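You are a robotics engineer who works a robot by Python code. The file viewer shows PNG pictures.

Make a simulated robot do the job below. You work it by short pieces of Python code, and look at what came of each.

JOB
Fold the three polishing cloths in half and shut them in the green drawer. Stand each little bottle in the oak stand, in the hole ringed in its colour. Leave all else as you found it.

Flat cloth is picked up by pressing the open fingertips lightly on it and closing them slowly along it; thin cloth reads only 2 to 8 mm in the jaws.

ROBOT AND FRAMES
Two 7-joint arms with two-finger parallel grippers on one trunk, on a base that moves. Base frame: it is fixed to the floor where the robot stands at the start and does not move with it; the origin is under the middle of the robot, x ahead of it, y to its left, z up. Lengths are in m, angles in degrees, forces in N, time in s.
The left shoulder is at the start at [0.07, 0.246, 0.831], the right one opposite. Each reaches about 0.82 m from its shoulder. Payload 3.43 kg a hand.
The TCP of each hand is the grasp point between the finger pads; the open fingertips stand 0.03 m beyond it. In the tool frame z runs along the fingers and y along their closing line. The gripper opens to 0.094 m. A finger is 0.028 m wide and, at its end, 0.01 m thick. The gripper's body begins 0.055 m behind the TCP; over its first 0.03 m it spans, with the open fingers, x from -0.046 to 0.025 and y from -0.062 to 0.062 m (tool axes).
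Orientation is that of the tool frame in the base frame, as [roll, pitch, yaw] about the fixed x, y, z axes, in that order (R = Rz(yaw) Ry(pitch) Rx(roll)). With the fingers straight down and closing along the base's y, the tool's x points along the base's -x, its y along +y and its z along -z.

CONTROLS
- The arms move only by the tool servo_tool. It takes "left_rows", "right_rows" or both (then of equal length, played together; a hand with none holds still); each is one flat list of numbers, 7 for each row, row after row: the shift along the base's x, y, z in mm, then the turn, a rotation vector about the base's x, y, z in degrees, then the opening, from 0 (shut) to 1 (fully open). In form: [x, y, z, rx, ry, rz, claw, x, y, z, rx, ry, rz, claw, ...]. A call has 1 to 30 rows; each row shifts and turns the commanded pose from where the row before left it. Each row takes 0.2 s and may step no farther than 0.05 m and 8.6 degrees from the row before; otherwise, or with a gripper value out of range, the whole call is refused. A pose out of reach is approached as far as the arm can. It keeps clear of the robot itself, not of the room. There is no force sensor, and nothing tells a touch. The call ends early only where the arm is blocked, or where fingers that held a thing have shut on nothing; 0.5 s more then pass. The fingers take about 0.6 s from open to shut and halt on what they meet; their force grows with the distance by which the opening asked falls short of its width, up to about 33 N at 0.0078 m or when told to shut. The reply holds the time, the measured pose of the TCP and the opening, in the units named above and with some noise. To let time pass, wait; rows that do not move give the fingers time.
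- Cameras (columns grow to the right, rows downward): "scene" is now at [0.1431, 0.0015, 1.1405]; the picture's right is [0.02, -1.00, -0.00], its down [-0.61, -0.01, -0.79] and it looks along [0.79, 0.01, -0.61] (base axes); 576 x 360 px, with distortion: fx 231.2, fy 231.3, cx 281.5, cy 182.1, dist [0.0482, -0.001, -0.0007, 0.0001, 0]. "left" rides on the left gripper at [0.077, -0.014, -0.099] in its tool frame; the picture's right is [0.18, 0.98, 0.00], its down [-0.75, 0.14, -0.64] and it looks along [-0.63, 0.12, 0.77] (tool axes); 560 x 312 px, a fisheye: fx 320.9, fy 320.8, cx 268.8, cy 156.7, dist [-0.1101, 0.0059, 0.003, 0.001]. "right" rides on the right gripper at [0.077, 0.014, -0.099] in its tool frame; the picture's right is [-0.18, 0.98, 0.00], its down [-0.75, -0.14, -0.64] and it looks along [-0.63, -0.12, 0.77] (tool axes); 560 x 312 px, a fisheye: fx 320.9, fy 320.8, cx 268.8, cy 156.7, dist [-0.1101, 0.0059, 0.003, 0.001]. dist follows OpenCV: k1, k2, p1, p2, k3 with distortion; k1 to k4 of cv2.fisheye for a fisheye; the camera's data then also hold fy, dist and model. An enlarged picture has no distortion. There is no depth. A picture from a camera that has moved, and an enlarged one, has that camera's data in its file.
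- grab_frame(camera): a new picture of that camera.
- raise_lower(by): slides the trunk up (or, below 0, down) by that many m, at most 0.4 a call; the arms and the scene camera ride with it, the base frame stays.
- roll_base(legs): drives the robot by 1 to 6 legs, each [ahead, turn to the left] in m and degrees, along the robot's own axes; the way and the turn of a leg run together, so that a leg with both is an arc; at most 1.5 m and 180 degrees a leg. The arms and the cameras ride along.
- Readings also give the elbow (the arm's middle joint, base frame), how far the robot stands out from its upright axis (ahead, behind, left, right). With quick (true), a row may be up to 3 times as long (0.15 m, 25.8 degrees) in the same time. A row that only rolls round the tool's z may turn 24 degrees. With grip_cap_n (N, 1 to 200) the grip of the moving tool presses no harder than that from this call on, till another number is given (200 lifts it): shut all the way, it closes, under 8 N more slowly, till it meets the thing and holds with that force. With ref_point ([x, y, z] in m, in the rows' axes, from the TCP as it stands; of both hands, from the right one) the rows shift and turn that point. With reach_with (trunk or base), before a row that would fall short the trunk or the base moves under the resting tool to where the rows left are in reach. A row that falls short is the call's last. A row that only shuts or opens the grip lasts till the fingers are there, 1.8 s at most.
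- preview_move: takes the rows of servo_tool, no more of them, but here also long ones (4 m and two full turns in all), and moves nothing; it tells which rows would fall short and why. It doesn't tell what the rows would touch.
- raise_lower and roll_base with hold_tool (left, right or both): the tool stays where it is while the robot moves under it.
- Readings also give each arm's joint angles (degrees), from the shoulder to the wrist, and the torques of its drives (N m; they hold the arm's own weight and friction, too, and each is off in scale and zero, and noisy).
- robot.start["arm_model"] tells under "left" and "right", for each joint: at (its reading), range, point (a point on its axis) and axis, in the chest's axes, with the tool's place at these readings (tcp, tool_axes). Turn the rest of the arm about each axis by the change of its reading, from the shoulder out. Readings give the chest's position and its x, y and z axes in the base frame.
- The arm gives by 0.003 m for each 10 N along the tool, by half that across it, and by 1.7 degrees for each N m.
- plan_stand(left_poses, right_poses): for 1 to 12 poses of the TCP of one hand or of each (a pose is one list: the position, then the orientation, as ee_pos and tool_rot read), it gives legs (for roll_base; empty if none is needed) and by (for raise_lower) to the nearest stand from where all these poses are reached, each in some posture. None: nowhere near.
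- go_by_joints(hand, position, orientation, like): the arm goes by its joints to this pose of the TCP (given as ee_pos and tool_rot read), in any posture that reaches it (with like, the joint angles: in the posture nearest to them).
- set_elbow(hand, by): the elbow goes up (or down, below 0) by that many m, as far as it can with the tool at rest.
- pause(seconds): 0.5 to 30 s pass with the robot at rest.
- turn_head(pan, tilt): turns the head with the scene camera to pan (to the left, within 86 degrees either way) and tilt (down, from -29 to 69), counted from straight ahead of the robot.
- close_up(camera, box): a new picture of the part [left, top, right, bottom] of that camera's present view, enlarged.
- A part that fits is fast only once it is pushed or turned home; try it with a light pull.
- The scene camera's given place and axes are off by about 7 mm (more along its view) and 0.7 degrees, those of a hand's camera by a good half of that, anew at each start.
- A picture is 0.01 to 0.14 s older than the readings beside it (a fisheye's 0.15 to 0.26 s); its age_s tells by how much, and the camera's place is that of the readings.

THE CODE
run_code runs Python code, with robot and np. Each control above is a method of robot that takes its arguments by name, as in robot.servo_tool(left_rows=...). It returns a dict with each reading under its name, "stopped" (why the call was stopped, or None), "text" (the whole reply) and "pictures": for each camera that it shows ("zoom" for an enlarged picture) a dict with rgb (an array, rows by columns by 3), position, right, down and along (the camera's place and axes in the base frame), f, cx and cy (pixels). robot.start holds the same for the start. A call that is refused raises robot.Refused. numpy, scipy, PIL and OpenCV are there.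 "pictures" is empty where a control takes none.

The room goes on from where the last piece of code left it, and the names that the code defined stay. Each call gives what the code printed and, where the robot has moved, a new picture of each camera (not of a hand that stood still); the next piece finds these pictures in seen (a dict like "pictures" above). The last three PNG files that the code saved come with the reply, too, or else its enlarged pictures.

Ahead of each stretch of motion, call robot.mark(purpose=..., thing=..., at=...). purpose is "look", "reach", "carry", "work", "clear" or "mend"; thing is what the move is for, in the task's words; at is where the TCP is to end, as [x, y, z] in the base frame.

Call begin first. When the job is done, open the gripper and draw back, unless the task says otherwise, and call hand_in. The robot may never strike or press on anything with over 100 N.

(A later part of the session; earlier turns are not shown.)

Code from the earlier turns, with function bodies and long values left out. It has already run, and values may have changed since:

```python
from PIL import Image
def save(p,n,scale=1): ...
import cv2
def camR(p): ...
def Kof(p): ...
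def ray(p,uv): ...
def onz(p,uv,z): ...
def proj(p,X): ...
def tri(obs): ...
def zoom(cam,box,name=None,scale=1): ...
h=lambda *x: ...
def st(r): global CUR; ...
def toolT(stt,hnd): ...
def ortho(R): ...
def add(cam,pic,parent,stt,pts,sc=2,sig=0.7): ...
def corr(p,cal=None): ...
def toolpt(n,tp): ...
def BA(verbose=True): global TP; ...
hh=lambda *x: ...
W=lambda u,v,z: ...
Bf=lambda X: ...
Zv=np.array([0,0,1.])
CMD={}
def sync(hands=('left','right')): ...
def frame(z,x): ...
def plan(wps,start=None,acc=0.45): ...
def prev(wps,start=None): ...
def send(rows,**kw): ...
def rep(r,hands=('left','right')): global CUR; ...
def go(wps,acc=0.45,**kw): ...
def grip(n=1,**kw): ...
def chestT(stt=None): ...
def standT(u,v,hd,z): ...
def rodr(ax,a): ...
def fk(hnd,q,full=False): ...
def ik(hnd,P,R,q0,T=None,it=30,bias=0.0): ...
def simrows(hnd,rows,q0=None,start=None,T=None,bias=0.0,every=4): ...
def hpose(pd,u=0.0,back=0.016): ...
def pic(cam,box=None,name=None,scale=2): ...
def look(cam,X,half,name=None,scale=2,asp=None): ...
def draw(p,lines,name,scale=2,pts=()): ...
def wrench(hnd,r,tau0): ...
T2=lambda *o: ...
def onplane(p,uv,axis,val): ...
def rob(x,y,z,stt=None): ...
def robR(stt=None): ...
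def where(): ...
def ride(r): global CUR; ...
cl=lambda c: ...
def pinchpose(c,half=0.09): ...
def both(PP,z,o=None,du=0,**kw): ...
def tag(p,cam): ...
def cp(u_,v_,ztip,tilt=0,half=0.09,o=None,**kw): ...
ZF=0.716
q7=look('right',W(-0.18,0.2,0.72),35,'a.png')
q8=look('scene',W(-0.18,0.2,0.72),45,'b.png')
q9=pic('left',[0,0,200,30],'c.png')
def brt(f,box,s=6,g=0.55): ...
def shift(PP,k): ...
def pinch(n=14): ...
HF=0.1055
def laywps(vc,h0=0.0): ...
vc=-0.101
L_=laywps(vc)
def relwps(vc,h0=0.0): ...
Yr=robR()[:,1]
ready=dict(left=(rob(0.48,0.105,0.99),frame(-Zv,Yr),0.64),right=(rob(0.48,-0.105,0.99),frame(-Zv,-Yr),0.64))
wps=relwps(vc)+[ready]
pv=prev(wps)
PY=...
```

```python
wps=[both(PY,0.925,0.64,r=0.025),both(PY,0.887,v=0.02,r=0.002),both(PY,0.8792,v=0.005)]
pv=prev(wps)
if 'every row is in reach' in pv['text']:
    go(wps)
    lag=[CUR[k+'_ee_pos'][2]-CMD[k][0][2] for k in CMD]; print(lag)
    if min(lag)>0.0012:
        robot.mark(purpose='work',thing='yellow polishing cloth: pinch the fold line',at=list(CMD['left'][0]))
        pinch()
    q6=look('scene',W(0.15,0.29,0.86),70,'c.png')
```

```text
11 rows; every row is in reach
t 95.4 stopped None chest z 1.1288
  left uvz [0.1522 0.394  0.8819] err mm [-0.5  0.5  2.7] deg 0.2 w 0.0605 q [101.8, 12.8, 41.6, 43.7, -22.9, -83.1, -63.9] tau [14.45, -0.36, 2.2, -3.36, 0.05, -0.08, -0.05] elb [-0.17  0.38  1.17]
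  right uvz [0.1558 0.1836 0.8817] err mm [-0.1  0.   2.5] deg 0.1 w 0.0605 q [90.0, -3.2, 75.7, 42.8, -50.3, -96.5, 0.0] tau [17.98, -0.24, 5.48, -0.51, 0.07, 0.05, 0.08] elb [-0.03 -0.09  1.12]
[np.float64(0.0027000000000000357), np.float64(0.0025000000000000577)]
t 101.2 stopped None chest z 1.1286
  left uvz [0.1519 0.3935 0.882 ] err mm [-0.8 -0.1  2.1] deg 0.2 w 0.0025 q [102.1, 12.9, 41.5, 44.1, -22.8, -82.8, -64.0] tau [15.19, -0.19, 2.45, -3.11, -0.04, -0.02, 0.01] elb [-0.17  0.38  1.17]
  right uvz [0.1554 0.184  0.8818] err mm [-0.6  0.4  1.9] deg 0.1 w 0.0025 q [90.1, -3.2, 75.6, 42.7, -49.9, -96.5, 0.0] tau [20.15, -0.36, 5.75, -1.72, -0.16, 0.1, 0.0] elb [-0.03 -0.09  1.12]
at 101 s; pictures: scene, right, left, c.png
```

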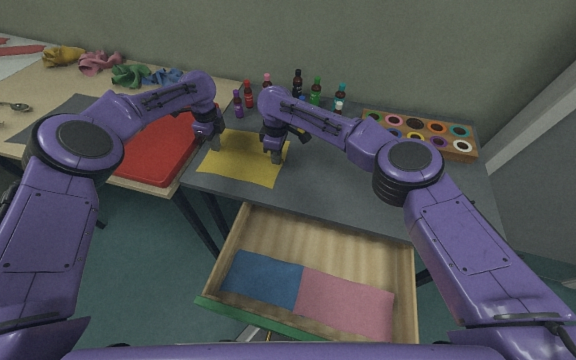

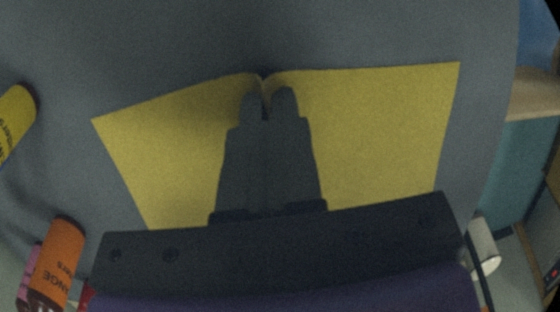

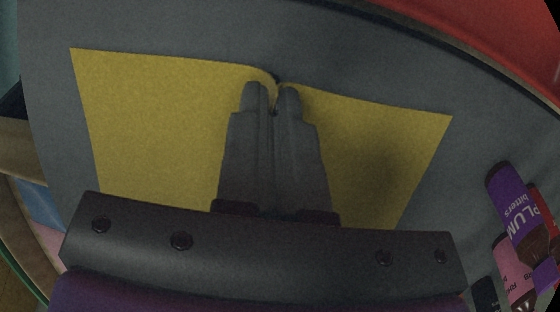

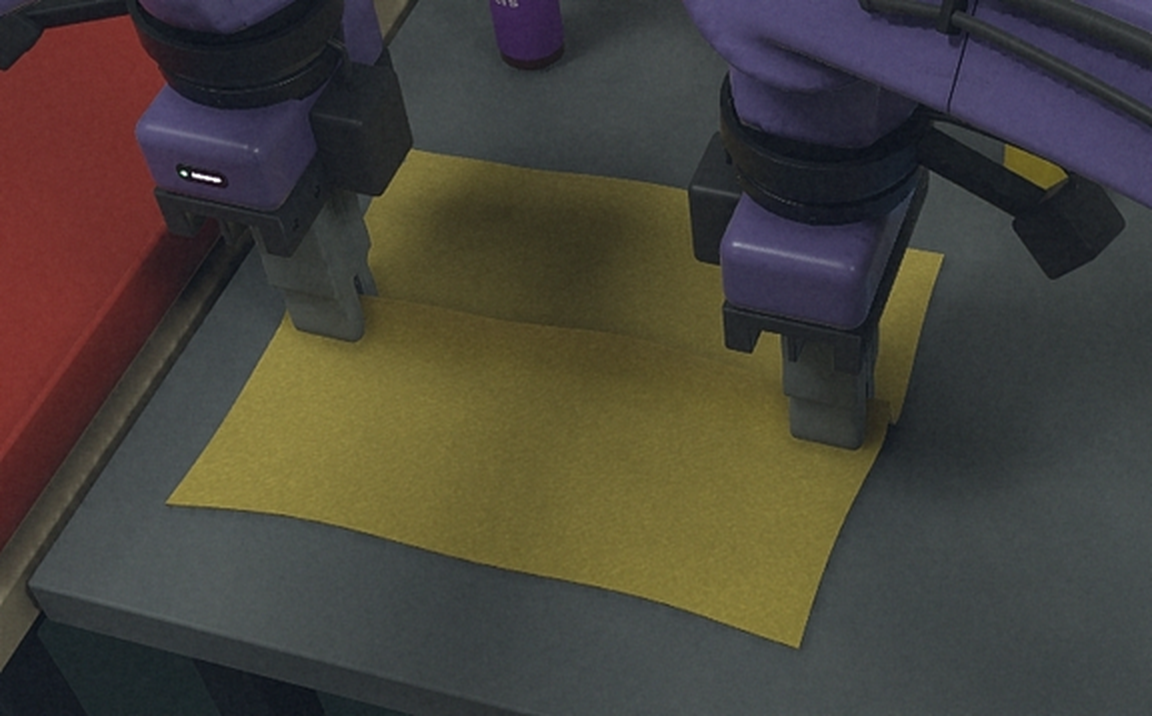

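```python
sl,sr=tag(seen['left'],'left'),tag(seen['right'],'right')
print('L',onplane(sl,(70,47),2,0.849),onplane(sl,(452,115),2,0.849),'R',onplane(sr,(460,61),2,0.849),onplane(sr,(91,119),2,0.849))
vc=0.05; z=ZF+0.003
L_=[cp(-0.236,vc,z+0.112,-37,HF,v=0.02),cp(-0.234,vc,z+0.096,-37,HF,v=0.01,r=0.005),cp(-0.215,vc,z+0.085,-39,HF,v=0.012,r=0.008),cp(-0.186,vc,z+0.065,-42,HF,v=0.012,r=0.008),cp(-0.166,vc,z+0.049,-41,HF,v=0.012,r=0.008),cp(-0.146,vc,z+0.036,-36,HF,v=0.012,r=0.008),cp(-0.131,vc,z+0.025,-30,HF,v=0.012)]
wps=[both(PY,0.97,0,v=0.02,r=0.03),cp(0.10,0.27,0.985,0,HF,v=0.025,r=0.03),cp(-0.12,vc,0.965,-28,HF,v=0.03,r=0.05),cp(-0.195,vc,0.865,-37,HF,v=0.025,r=0.02)]
pv=prev(wps+L_)
rows,_=plan(wps+L_); simrows('left',rows['left']); simrows('right',rows['right'])
if 'every row is in reach' in pv['text']:
    robot.mark(purpose='work',thing='yellow polishing cloth: fold it by lifting its middle line',at=list(L_[0]['left'][0]))
    go(wps+L_[:1])
    q4=pic('left',[100,0,460,230],'a.png'); q5=pic('right',[80,0,440,230],'b.png'); q6=look('scene',W(-0.22,0.05,0.78),85,'c.png')
```

```text
L [0.0479 0.4164 0.849 ] [0.2527 0.415  0.849 ] R [0.0519 0.1646 0.849 ] [0.257  0.1661 0.849 ]
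38 rows; every row is in reach
0 [0.15 0.39 0.89] [103.  13.  42.  44. -22. -84. -64.] 0.0 [-0.17  0.38  1.17]
4 [0.15 0.39 0.97] [112.  15.  43.  48. -19. -92. -59.] 0.0 [-0.18  0.38  1.21]
8 [0.08 0.35 1.01] [128.  22.  41.  75. -18. -91. -49.] 0.0 [-0.23  0.41  1.28]
12 [-0.01  0.26  1.  ] [134.  19.  41.  92. -10. -94. -36.] 0.0 [-0.25  0.39  1.31]
16 [-0.09  0.18  0.99] [136.  13.  45. 104.  -0. -94. -27.] 0.0 [-0.24  0.36  1.32]
20 [-0.15  0.16  0.92] [130.  10.  44. 112.  -3. -84. -26.] 0.0 [-0.21  0.35  1.3 ]
24 [-0.21  0.16  0.86] [123.   9.  40. 120. -13. -70. -27.] 0.0 [-0.19  0.35  1.27]
28 [-0.2   0.16  0.83] [116.   6.  38. 112. -13. -72. -29.] 0.0 [-0.17  0.34  1.24]
32 [-0.16  0.16  0.8 ] [109.   3.  37.  99.  -9. -79. -32.] 0.0 [-0.16  0.33  1.2 ]
36 [-0.12  0.16  0.77] [107.   1.  36.  95. -18. -70. -34.] 0.0 [-0.15  0.32  1.19]
37 [-0.12  0.16  0.77] [108.   1.  36.  96. -19. -68. -34.] 0.0 [-0.15  0.32  1.19]
0 [0.16 0.18 0.89] [ 91.  -3.  76.  43. -49. -97.   0.] 0.0 [-0.03 -0.09  1.13]
4 [0.15 0.18 0.97] [  99.   -1.   78.   48.  -42. -106.    6.] 0.0 [-0.02 -0.11  1.17]
8 [0.08 0.14 1.01] [ 107.   15.   79.   78.  -35. -107.   21.] 0.0 [-0.01 -0.18  1.21]
12 [-0.01  0.05  1.  ] [ 109.   34.   78.  104.  -27. -105.   27.] 0.0 [-0.02 -0.28  1.21]
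16 [-0.09 -0.03  0.99] [ 109.   52.   76.  125.  -21. -104.   29.] 0.0 [-0.05 -0.37  1.19]
20 [-0.15 -0.06  0.92] [ 99.  57.  72. 135. -31. -94.  25.] 0.0 [-0.05 -0.38  1.15]
24 [-0.21 -0.06  0.86] [ 88.  54.  67. 139. -48. -82.  26.] 0.0 [-0.04 -0.37  1.11]
28 [-0.2  -0.06  0.83] [ 83.  53.  65. 132. -49. -81.  19.] 0.0 [-0.04 -0.37  1.09]
32 [-0.16 -0.06  0.8 ] [ 80.  51.  66. 122. -44. -84.  11.] 0.0 [-0.04 -0.36  1.08]
36 [-0.12 -0.06  0.77] [ 80.  50.  65. 119. -55. -82.  11.] 0.0 [-0.04 -0.36  1.08]
37 [-0.12 -0.06  0.77] [ 81.  50.  65. 119. -57. -81.  12.] 0.0 [-0.04 -0.36  1.08]
t 107.2 stopped None chest z 1.1308
  left uvz [-0.2181  0.1554  0.8563] err mm [-0.7 -0.1  0.5] deg 0.1 w 0.0025 q [121.6, 9.6, 40.3, 120.8, -15.6, -69.3, -25.7] tau [9.37, 2.25, 2.72, -0.56, 0.27, -0.46, -0.03] elb [-0.19  0.36  1.26]
  right uvz [-0.218  -0.0551  0.8568] err mm [-0.7  0.4  1. ] deg 0.1 w 0.0025 q [87.0, 53.4, 65.8, 139.4, -50.4, -80.6, 26.3] tau [9.4, -0.6, 6.24, 2.9, 0.72, 0.08, -0.03] elb [-0.04 -0.37  1.11]
at 108 s; pictures: scene, right, left, a.png, b.png, c.png
```

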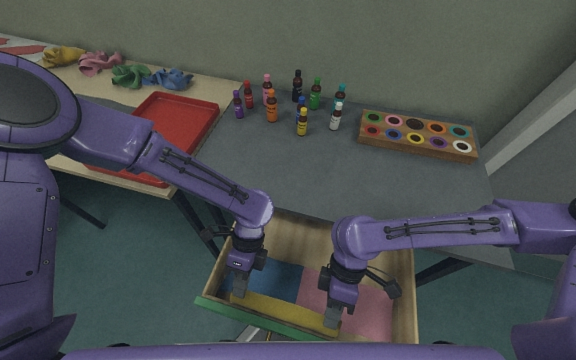

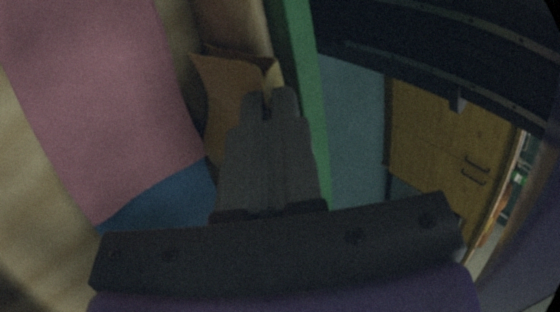

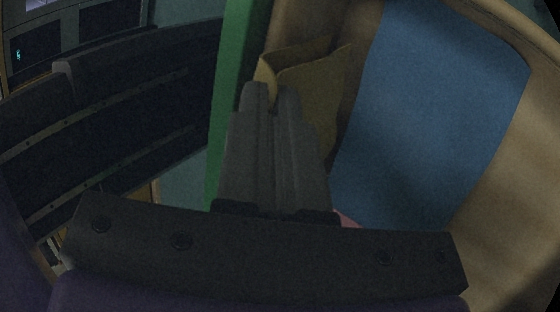

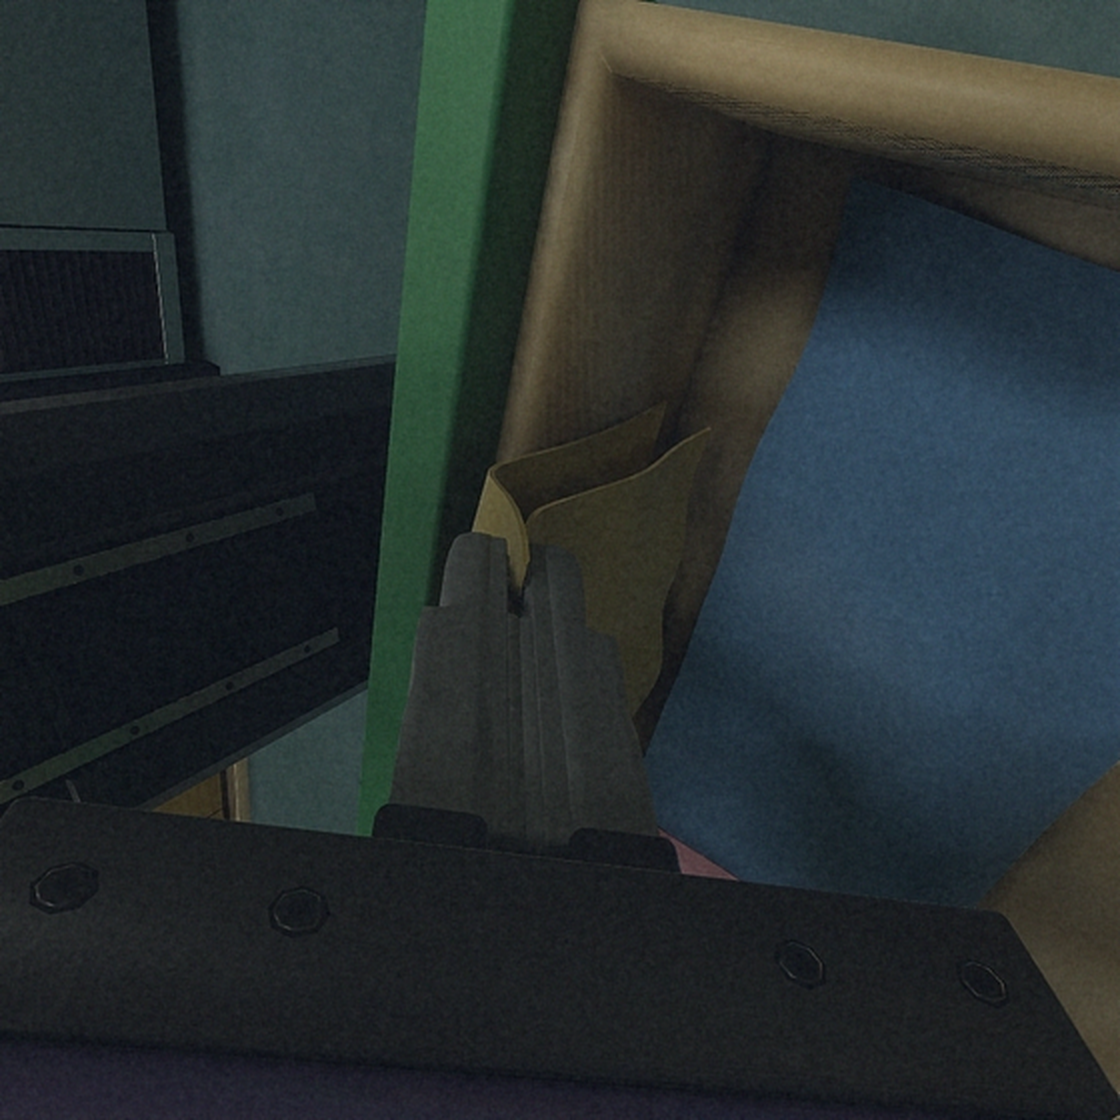

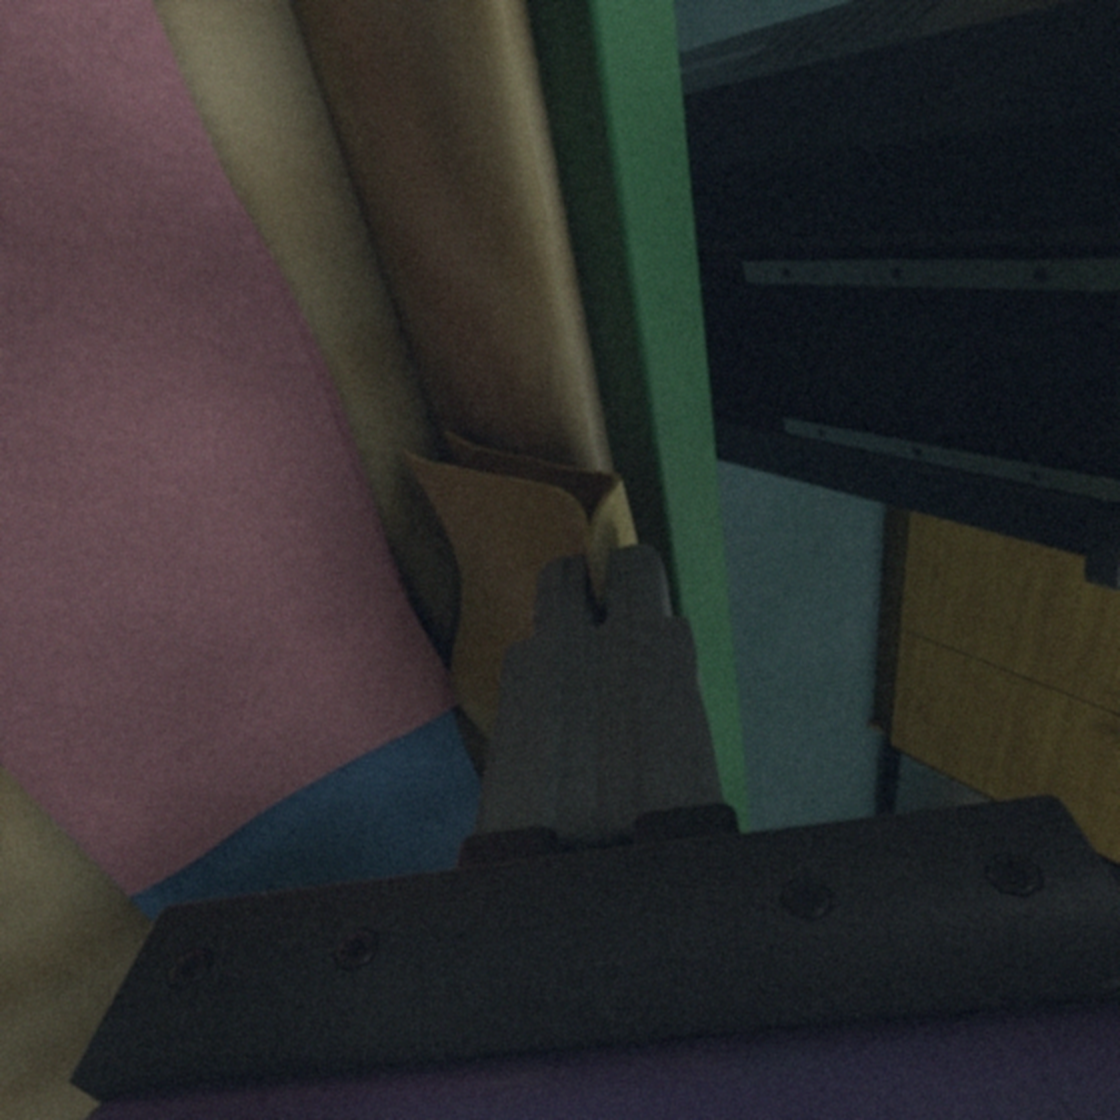

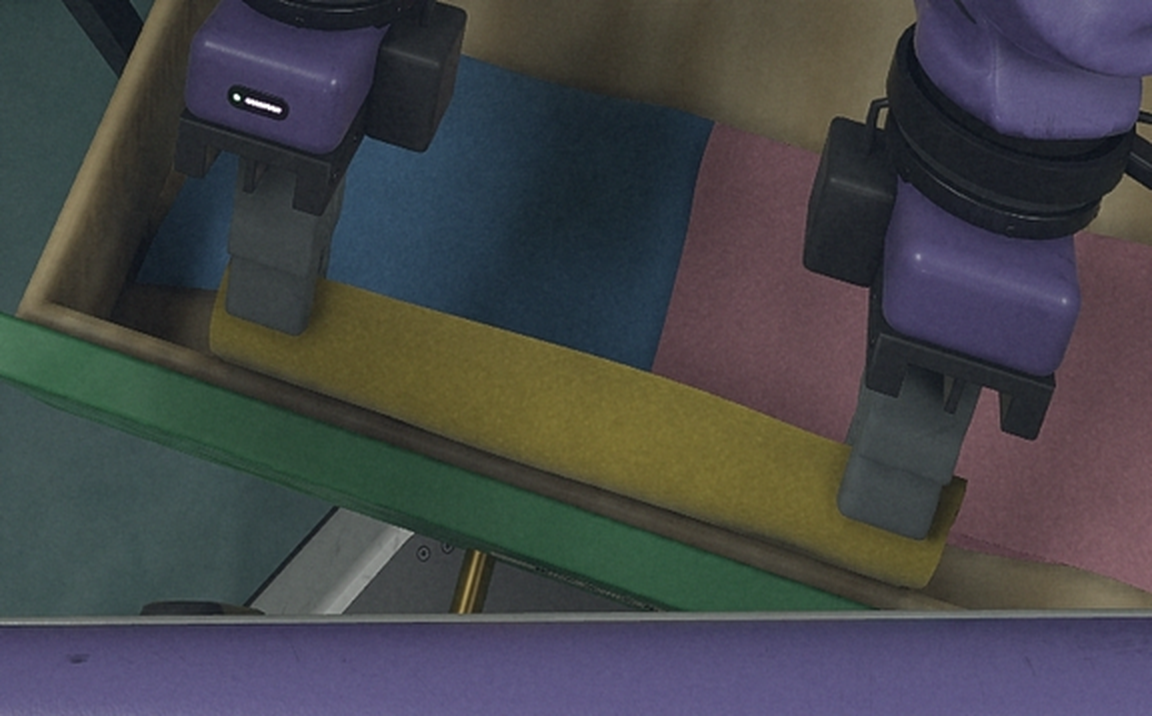

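```python
qb=pic('left',[320,0,560,130],'d.png')
robot.mark(purpose='carry',thing='yellow polishing cloth into the green drawer',at=list(L_[-1]['left'][0]))
go(L_[1:])
q4=pic('left',[60,0,400,200],'a.png'); q5=pic('right',[140,0,480,230],'b.png'); q6=look('scene',W(-0.18,0.05,0.73),90,'c.png')
```

```text
t 110.7 stopped None chest z 1.13
  left uvz [-0.1162  0.1554  0.7714] err mm [-0.7 -0.1  0.6] deg 0.3 w 0.0025 q [107.2, 1.4, 36.7, 95.9, -20.1, -68.5, -32.9] tau [12.43, 2.19, 3.58, -1.47, 0.07, -0.32, -0.1] elb [-0.15  0.33  1.19]
  right uvz [-0.1159 -0.055   0.7713] err mm [-0.4  0.5  0.5] deg 0.2 w 0.0025 q [80.6, 49.9, 65.1, 119.2, -57.0, -80.8, 12.3] tau [12.94, 0.86, 6.94, 2.96, 0.35, 0.09, 0.05] elb [-0.04 -0.36  1.08]
at 111 s; pictures: scene, right, left, a.png, b.png, c.png
```

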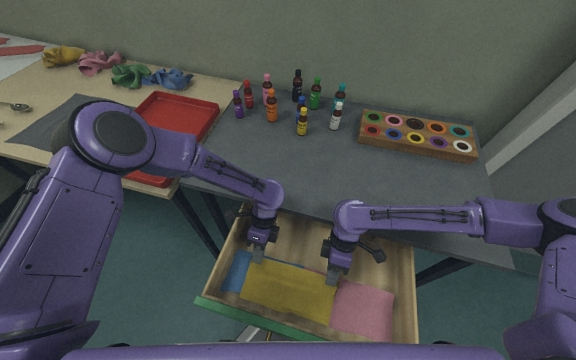

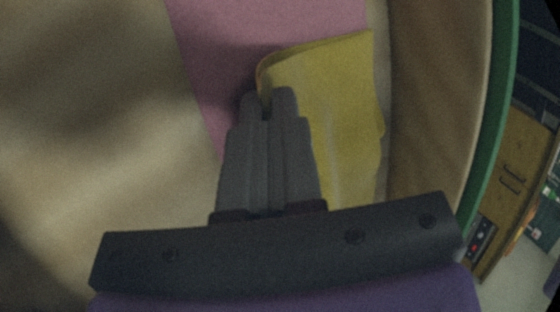

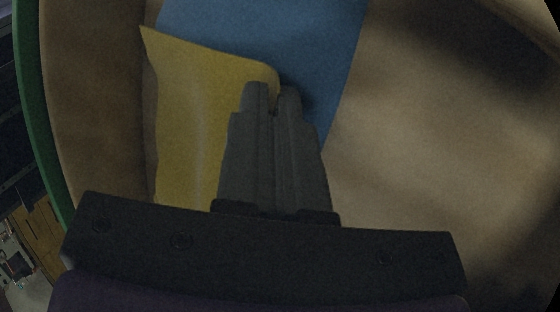

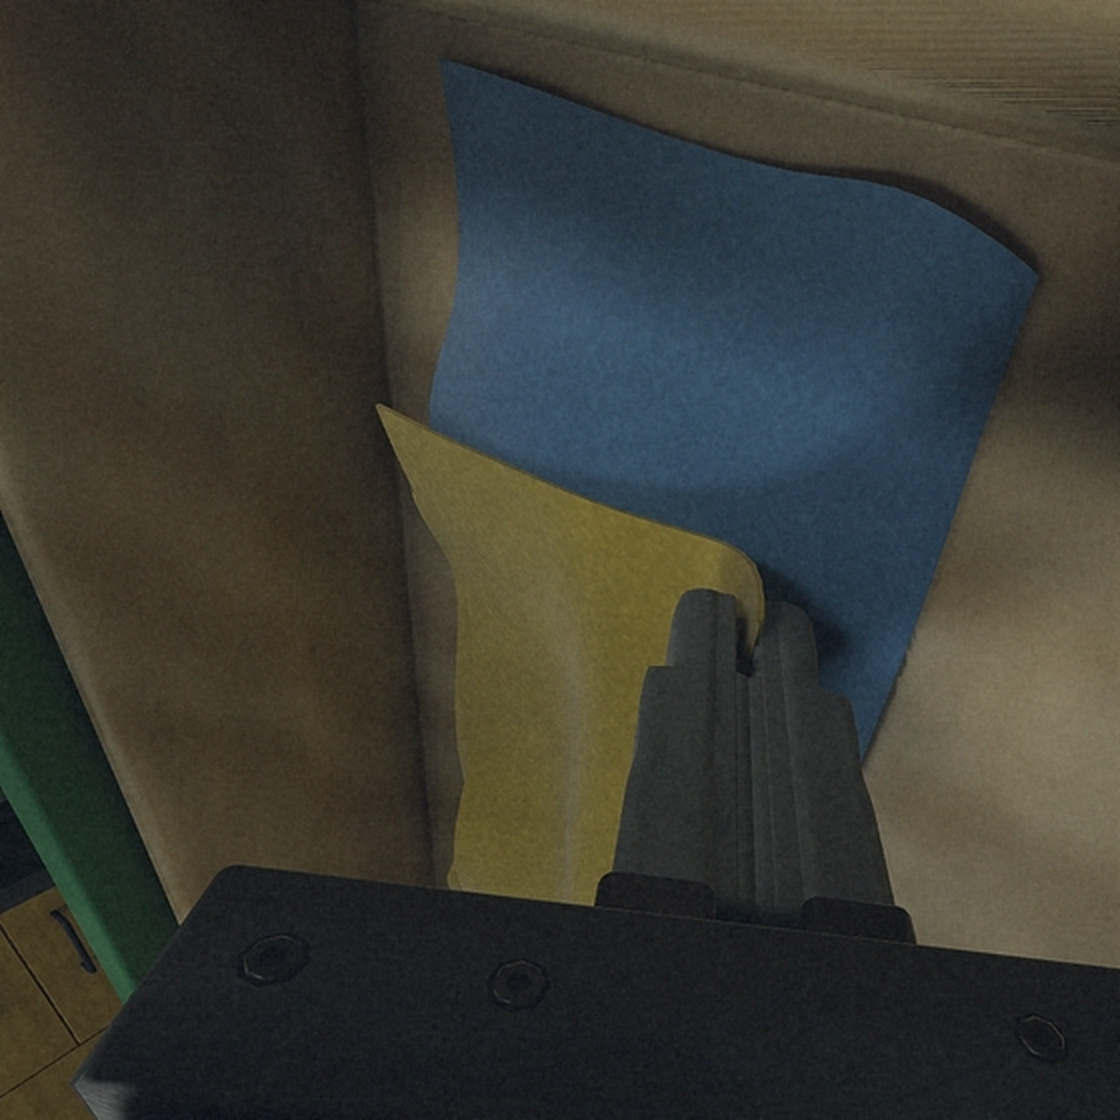

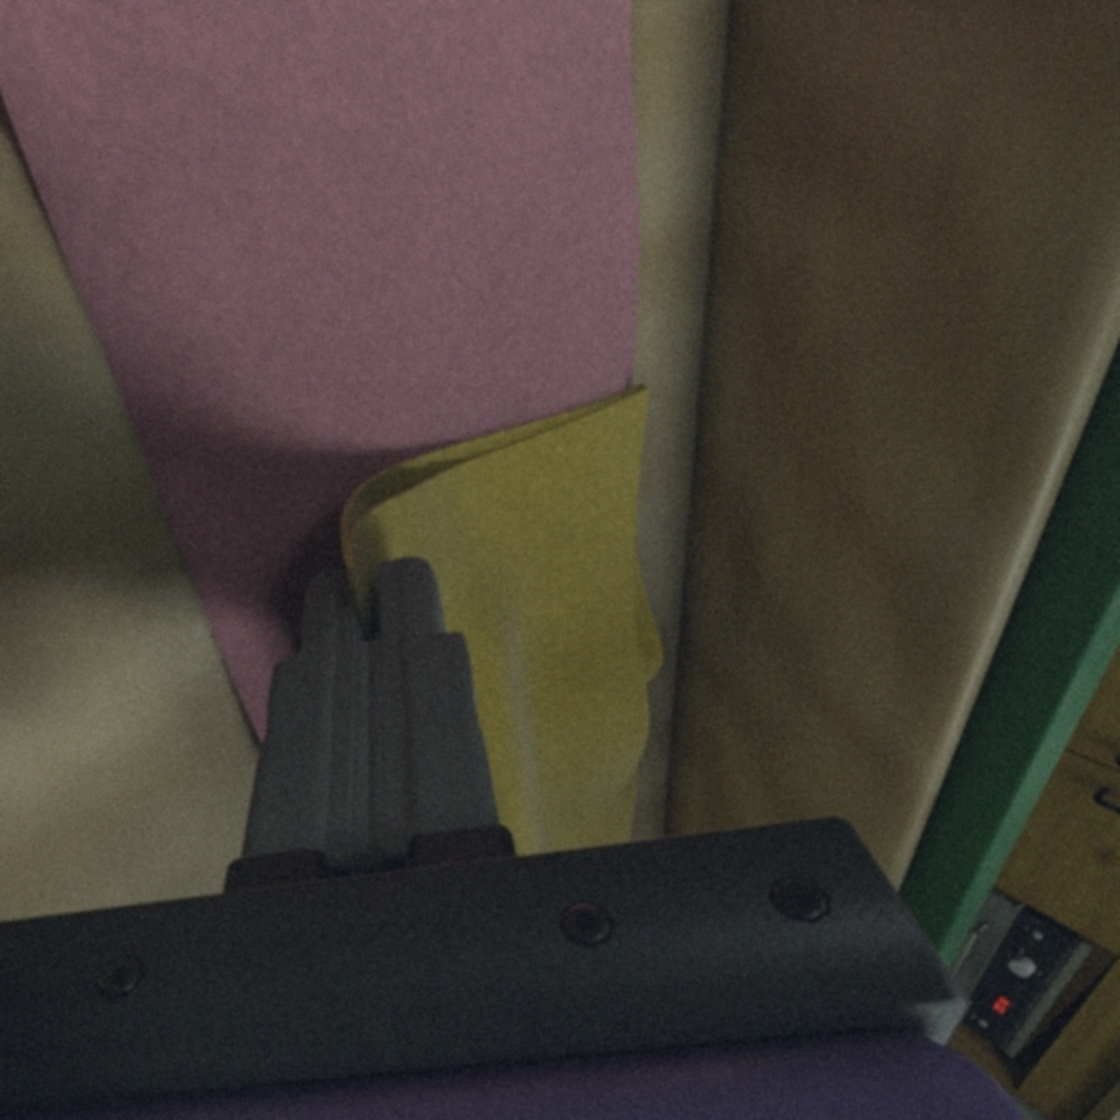

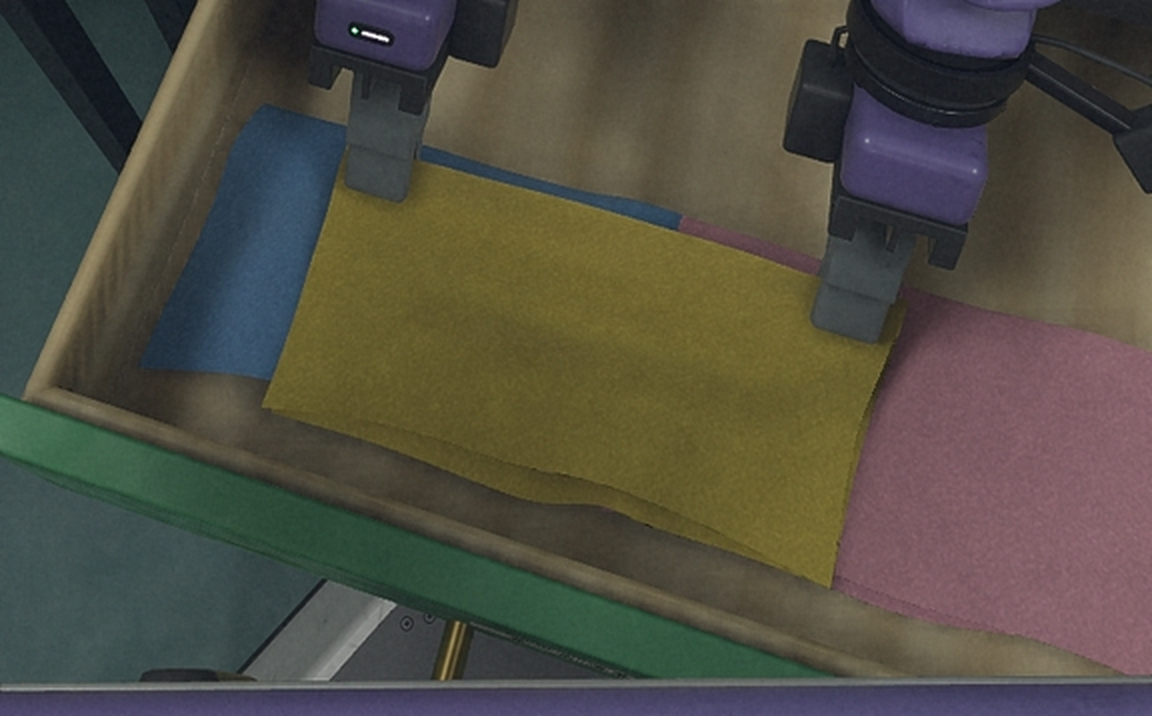

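```python
qL=look('left',W(-0.175,0.215,0.725),95,'a.png'); qS=look('scene',W(-0.175,0.205,0.725),40,'b.png')
def bluecontour(p):
    im=cv2.GaussianBlur(p['rgb'].astype(np.float32),(0,0),1.0); s=(im[...,2]-im[...,0])/(im.sum(2)+1)
    m=(s>0.08).astype(np.uint8); cs,_=cv2.findContours(m,cv2.RETR_EXTERNAL,cv2.CHAIN_APPROX_NONE); return max(cs,key=len)[:,0,:].astype(float)
from scipy.spatial import cKDTree
views=[qS,q7,qb,q9,q8]; trees=[cKDTree(bluecontour(p)) for p in views]
c0=bluecontour(qL); zs=np.arange(0.712,0.75,0.0005)
out=[]
for uv in c0[::28]:
    if min(uv)<3 or max(uv)>556: continue
    q=corr(qL); d=ray(q,uv); o=np.array(q['position']); X=o+d*((zs-o[2])/d[2])[:,None]
    if Bf(X[20])[1]<0.178: continue
    res=[]
    for p,t in zip(views,trees):
        e=t.query(proj(corr(p),X))[0]; res.append(zs[e.argmin()] if e.min()<1.5 and e.max()>5 else np.nan)
    zm=np.nanmedian(res) if not np.all(np.isnan(res)) else 0.72
    print(uv,np.round(Bf(o+d*(zm-o[2])/d[2]),3),np.round(res,4))
```

```text
[95. 28.] [-0.219  0.216  0.726] [  nan 0.735   nan   nan 0.717]
[97. 56.] [-0.227  0.21   0.718] [   nan 0.718     nan    nan 0.7175]
[97. 84.] [-0.226  0.205  0.718] [   nan 0.7185    nan    nan 0.7185]
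[ 96. 112.] [-0.226  0.201  0.719] [   nan 0.719     nan    nan 0.7195]
[ 92. 140.] [-0.224  0.196  0.723] [   nan 0.724     nan    nan 0.7215]
[ 86. 168.] [-0.224  0.191  0.724] [   nan 0.7255    nan    nan 0.7235]
[ 77. 196.] [-0.22   0.187  0.731] [   nan 0.7365    nan    nan 0.7265]
[539.  21.] [-0.137  0.232  0.714] [   nan    nan    nan    nan 0.7145]
[511.  15.] [-0.142  0.232  0.714] [  nan   nan   nan   nan 0.714]
[483.  12.] [-0.147  0.232  0.713] [  nan   nan   nan   nan 0.713]
[455.   8.] [-0.152  0.231  0.713] [  nan   nan   nan   nan 0.713]
[427.   3.] [-0.157  0.231  0.713] [   nan    nan    nan    nan 0.7135]
at 111 s; pictures: a.png, b.png
```

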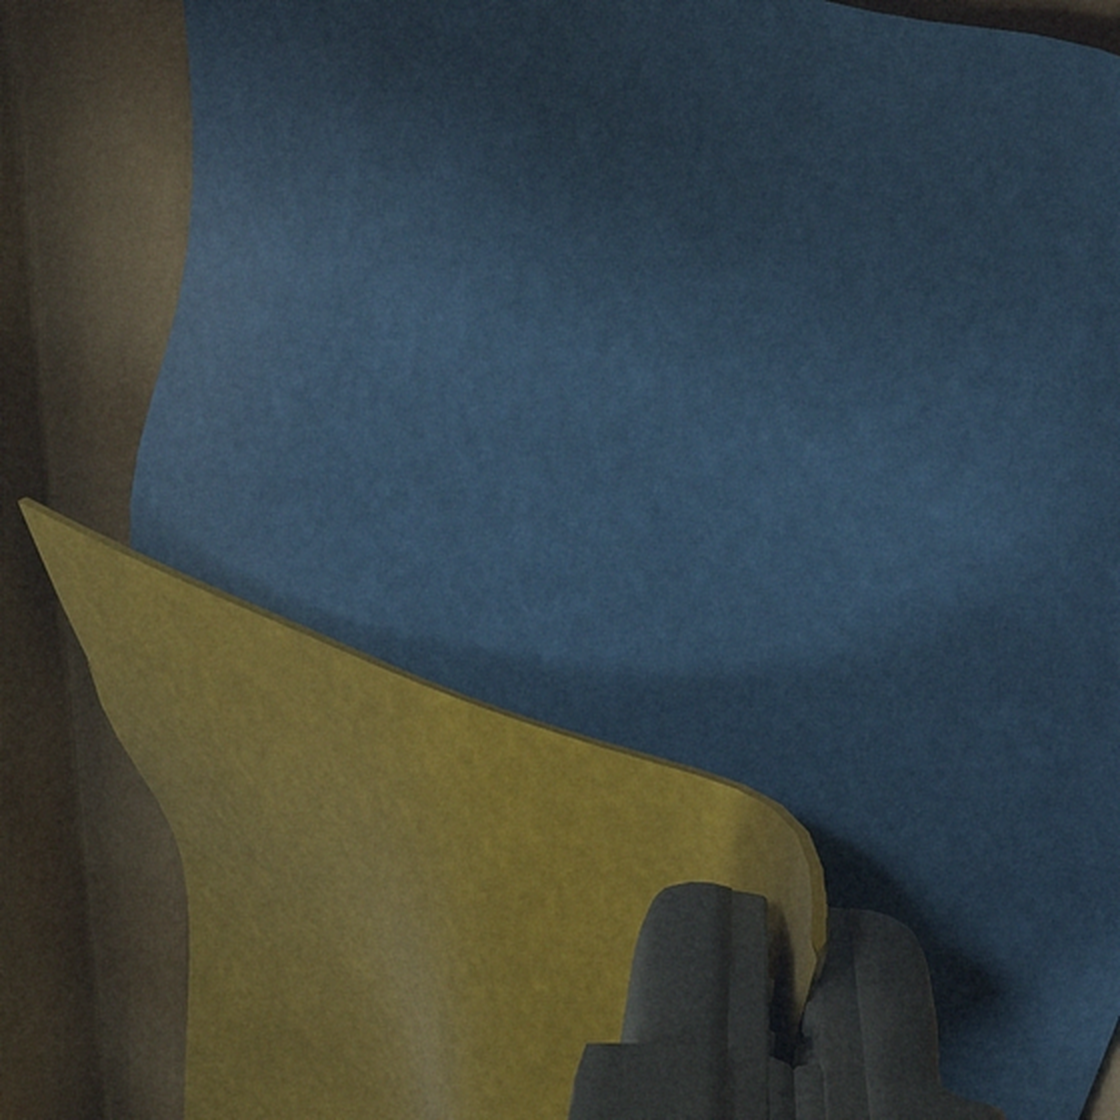

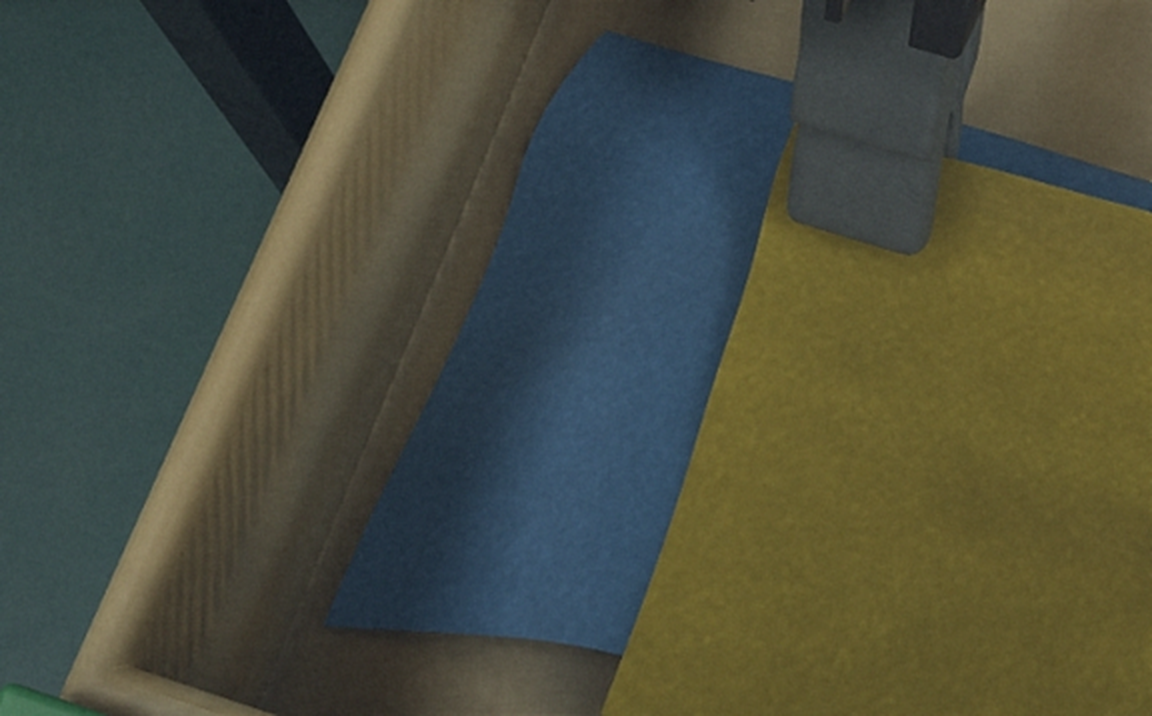

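```python
def avgpic(cam,box,n=8,name=None,g=0.6,gain=1.3):
    p=pic(cam,box); acc=p['rgb'].astype(np.float32)
    for i in range(n-1): acc+=robot.close_up(camera=cam,box=[int(x) for x in box])['pictures']['zoom']['rgb']
    p['avg']=acc/n
    if name:
        im=np.clip((p['avg']/255)**g*gain,0,1)*255; Image.fromarray(im.astype(np.uint8)).resize((im.shape[1]*2,im.shape[0]*2),Image.BICUBIC).save(name)
    return p
qa=avgpic('left',[230,0,400,10],6,'a.png'); qc=avgpic('left',[150,0,330,10],6,'b.png')
```

```text
at 111 s; pictures: a.png, b.png
```

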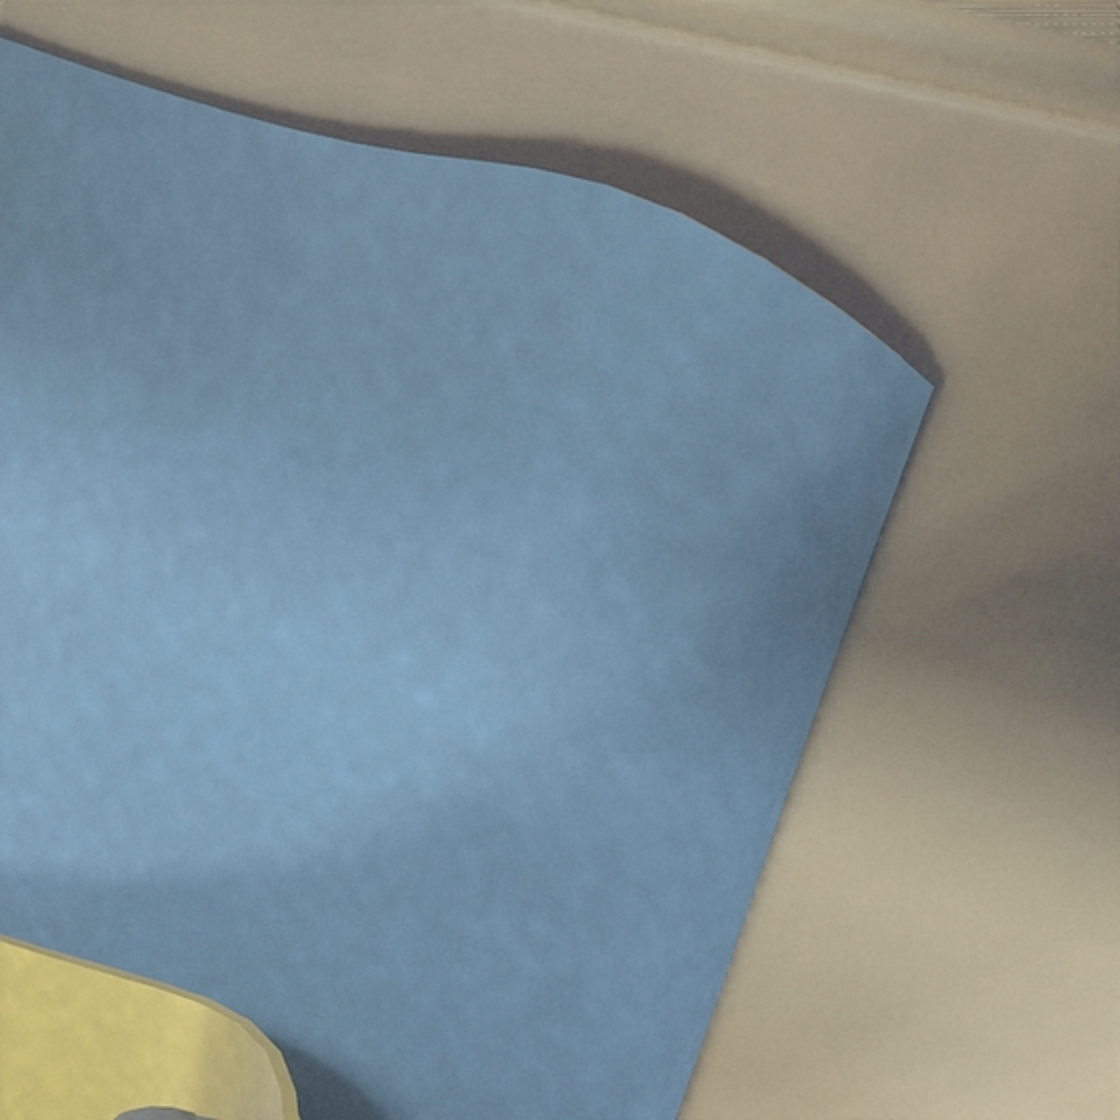

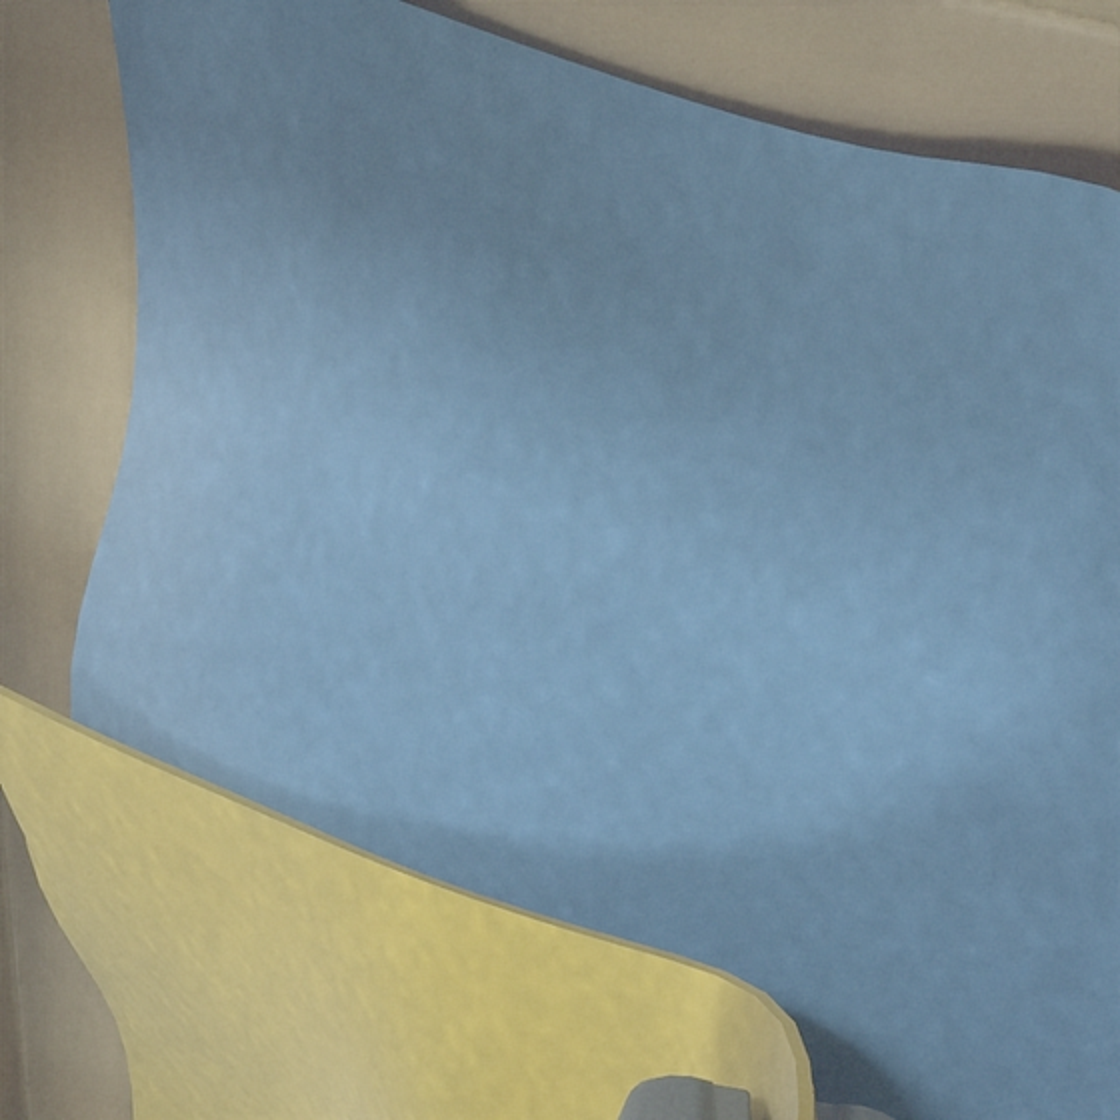

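```python
import json as js
def loadpic(f,cam,parent):
    d=js.load(open('pics/'+f+'.json')); d['rgb']=np.asarray(Image.open('pics/'+f+'.png').convert('RGB'))
    for k in('position','right','down','along'): d[k]=np.array(d[k])
    pp=js.load(open('pics/'+parent+'.json')); d['cam']=cam; d['Rm']=ortho(camR(pp)); return d
sS=loadpic('155_zoom','scene','154_scene'); sL=loadpic('157_zoom','left','156_left'); sR=loadpic('159_zoom','right','158_right')
def subcont(p):
    im=cv2.GaussianBlur(p['rgb'].astype(np.float32),(0,0),0.8); s=(im[...,2]-im[...,0])/(im.sum(2)+1)
    s=cv2.resize(s,None,fx=3,fy=3,interpolation=cv2.INTER_CUBIC); m=(s>0.06).astype(np.uint8)
    cs,_=cv2.findContours(m,cv2.RETR_EXTERNAL,cv2.CHAIN_APPROX_NONE); return (max(cs,key=len)[:,0,:]+0.5)/3-0.5
views=[q9,sR,q7,q4]; trees=[cKDTree(subcont(p)) for p in views]; c0=subcont(sS); zs=np.arange(0.708,0.745,0.0005)
for uv in c0[::45]:
    q=corr(sS); d=ray(q,uv); o=np.array(q['position']); X=o+d*((zs-o[2])/d[2])[:,None]; res=[]
    for p,t in zip(views,trees):
        e=t.query(proj(corr(p),X))[0]; res.append(zs[e.argmin()] if e.min()<1.0 and e.max()>5 else np.nan)
    print(np.round(Bf(X[24])[:2],3),np.round(res,4))
```

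```text
[-0.108 -0.009] [  nan   nan   nan 0.712]
[-0.109  0.001] [  nan   nan   nan 0.712]
[-0.109  0.011] [   nan    nan    nan 0.7245]
[-0.109  0.021] [  nan   nan   nan 0.715]
[-0.108  0.031] [nan nan nan nan]
[-0.108  0.041] [  nan   nan   nan 0.739]
[-0.109  0.051] [nan nan nan nan]
[-0.11  0.06] [nan nan nan nan]
[-0.109  0.07 ] [nan nan nan nan]
[-0.11  0.08] [  nan   nan 0.745   nan]
[-0.11  0.09] [  nan   nan 0.724   nan]
[-0.11  0.1 ] [   nan    nan 0.7145    nan]
[-0.109  0.11 ] [  nan   nan 0.715   nan]
[-0.109  0.12 ] [   nan    nan 0.7165    nan]
[-0.108  0.13 ] [   nan    nan 0.7295    nan]
[-0.107  0.14 ] [nan nan nan nan]
[-0.107  0.15 ] [nan nan nan nan]
[-0.107  0.16 ] [nan nan nan nan]
[-0.107  0.17 ] [nan nan nan nan]
[-0.108  0.18 ] [nan nan nan nan]
[-0.108  0.19 ] [nan nan nan nan]
[-0.109  0.199] [nan nan nan nan]
[-0.109  0.209] [nan nan nan nan]
[-0.109  0.219] [nan nan nan nan]
[-0.114  0.226] [nan nan nan nan]
[-0.124  0.229] [nan nan nan nan]
[-0.133  0.231] [nan nan nan nan]
[-0.142  0.23 ] [nan nan nan nan]
[-0.151  0.23 ] [nan nan nan nan]
[-0.16   0.229] [nan nan nan nan]
[-0.169  0.23 ] [   nan    nan 0.7155    nan]
[-0.178  0.23 ] [  nan   nan 0.716   nan]
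[-0.186  0.231] [   nan    nan 0.7155    nan]
[-0.194  0.232] [  nan   nan 0.716   nan]
[-0.203  0.234] [   nan    nan 0.7165    nan]
[-0.211  0.235] [  nan   nan 0.717   nan]
[-0.219  0.235] [   nan    nan 0.7165    nan]
[-0.227  0.236] [  nan   nan 0.716   nan]
[-0.232  0.233] [  nan   nan 0.716   nan]
[-0.23   0.224] [  nan   nan 0.716   nan]
[-0.229  0.216] [   nan    nan 0.7165    nan]
[-0.227  0.207] [  nan   nan 0.718   nan]
[-0.226  0.198] [  nan   nan 0.721   nan]
[-0.225  0.19 ] [  nan   nan 0.726   nan]
[-0.224  0.181] [ nan  nan 0.73  nan]
[-0.224  0.172] [   nan    nan 0.7305    nan]
[-0.225  0.163] [  nan   nan 0.729   nan]
[-0.225  0.154] [  nan   nan 0.726   nan]
[-0.226  0.145] [  nan   nan 0.723   nan]
[-0.226  0.136] [ nan  nan 0.72  nan]
[-0.227  0.127] [   nan    nan 0.7185    nan]
[-0.227  0.118] [   nan    nan 0.7125    nan]
[-0.226  0.109] [nan nan nan nan]
[-0.226  0.1  ] [nan nan nan nan]
[-0.225  0.091] [nan nan nan nan]
[-0.225  0.082] [nan nan nan nan]
[-0.225  0.073] [nan nan nan nan]
[-0.225  0.064] [nan nan nan nan]
[-0.225  0.055] [nan nan nan nan]
[-0.226  0.046] [nan nan nan nan]
[-0.227  0.037] [nan nan nan nan]
[-0.228  0.028] [nan nan nan nan]
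[-0.229  0.019] [nan nan nan nan]
[-0.23  0.01] [nan nan nan nan]
[-0.232  0.001] [nan nan nan nan]
[-0.23  -0.005] [nan nan nan nan]
[-0.222 -0.005] [nan nan nan nan]
[-0.214 -0.005] [nan nan nan nan]
[-0.205 -0.005] [nan nan nan nan]
[-0.197 -0.005] [ nan  nan  nan 0.74]
[-0.189 -0.006] [   nan    nan    nan 0.7335]
[-0.18  -0.006] [  nan   nan   nan 0.734]
[-0.172 -0.007] [   nan    nan    nan 0.7405]
[-0.163 -0.008] [   nan    nan    nan 0.7355]
[-0.154 -0.01 ] [  nan   nan   nan 0.723]
[-0.145 -0.011] [  nan   nan   nan 0.721]
[-0.136 -0.013] [  nan   nan   nan 0.718]
[-0.126 -0.014] [   nan    nan    nan 0.7115]
[-0.117 -0.015] [   nan    nan    nan 0.7085]
[-0.108 -0.012] [  nan   nan   nan 0.744]
at 111 s; pictures: none, as the robot has not moved
```

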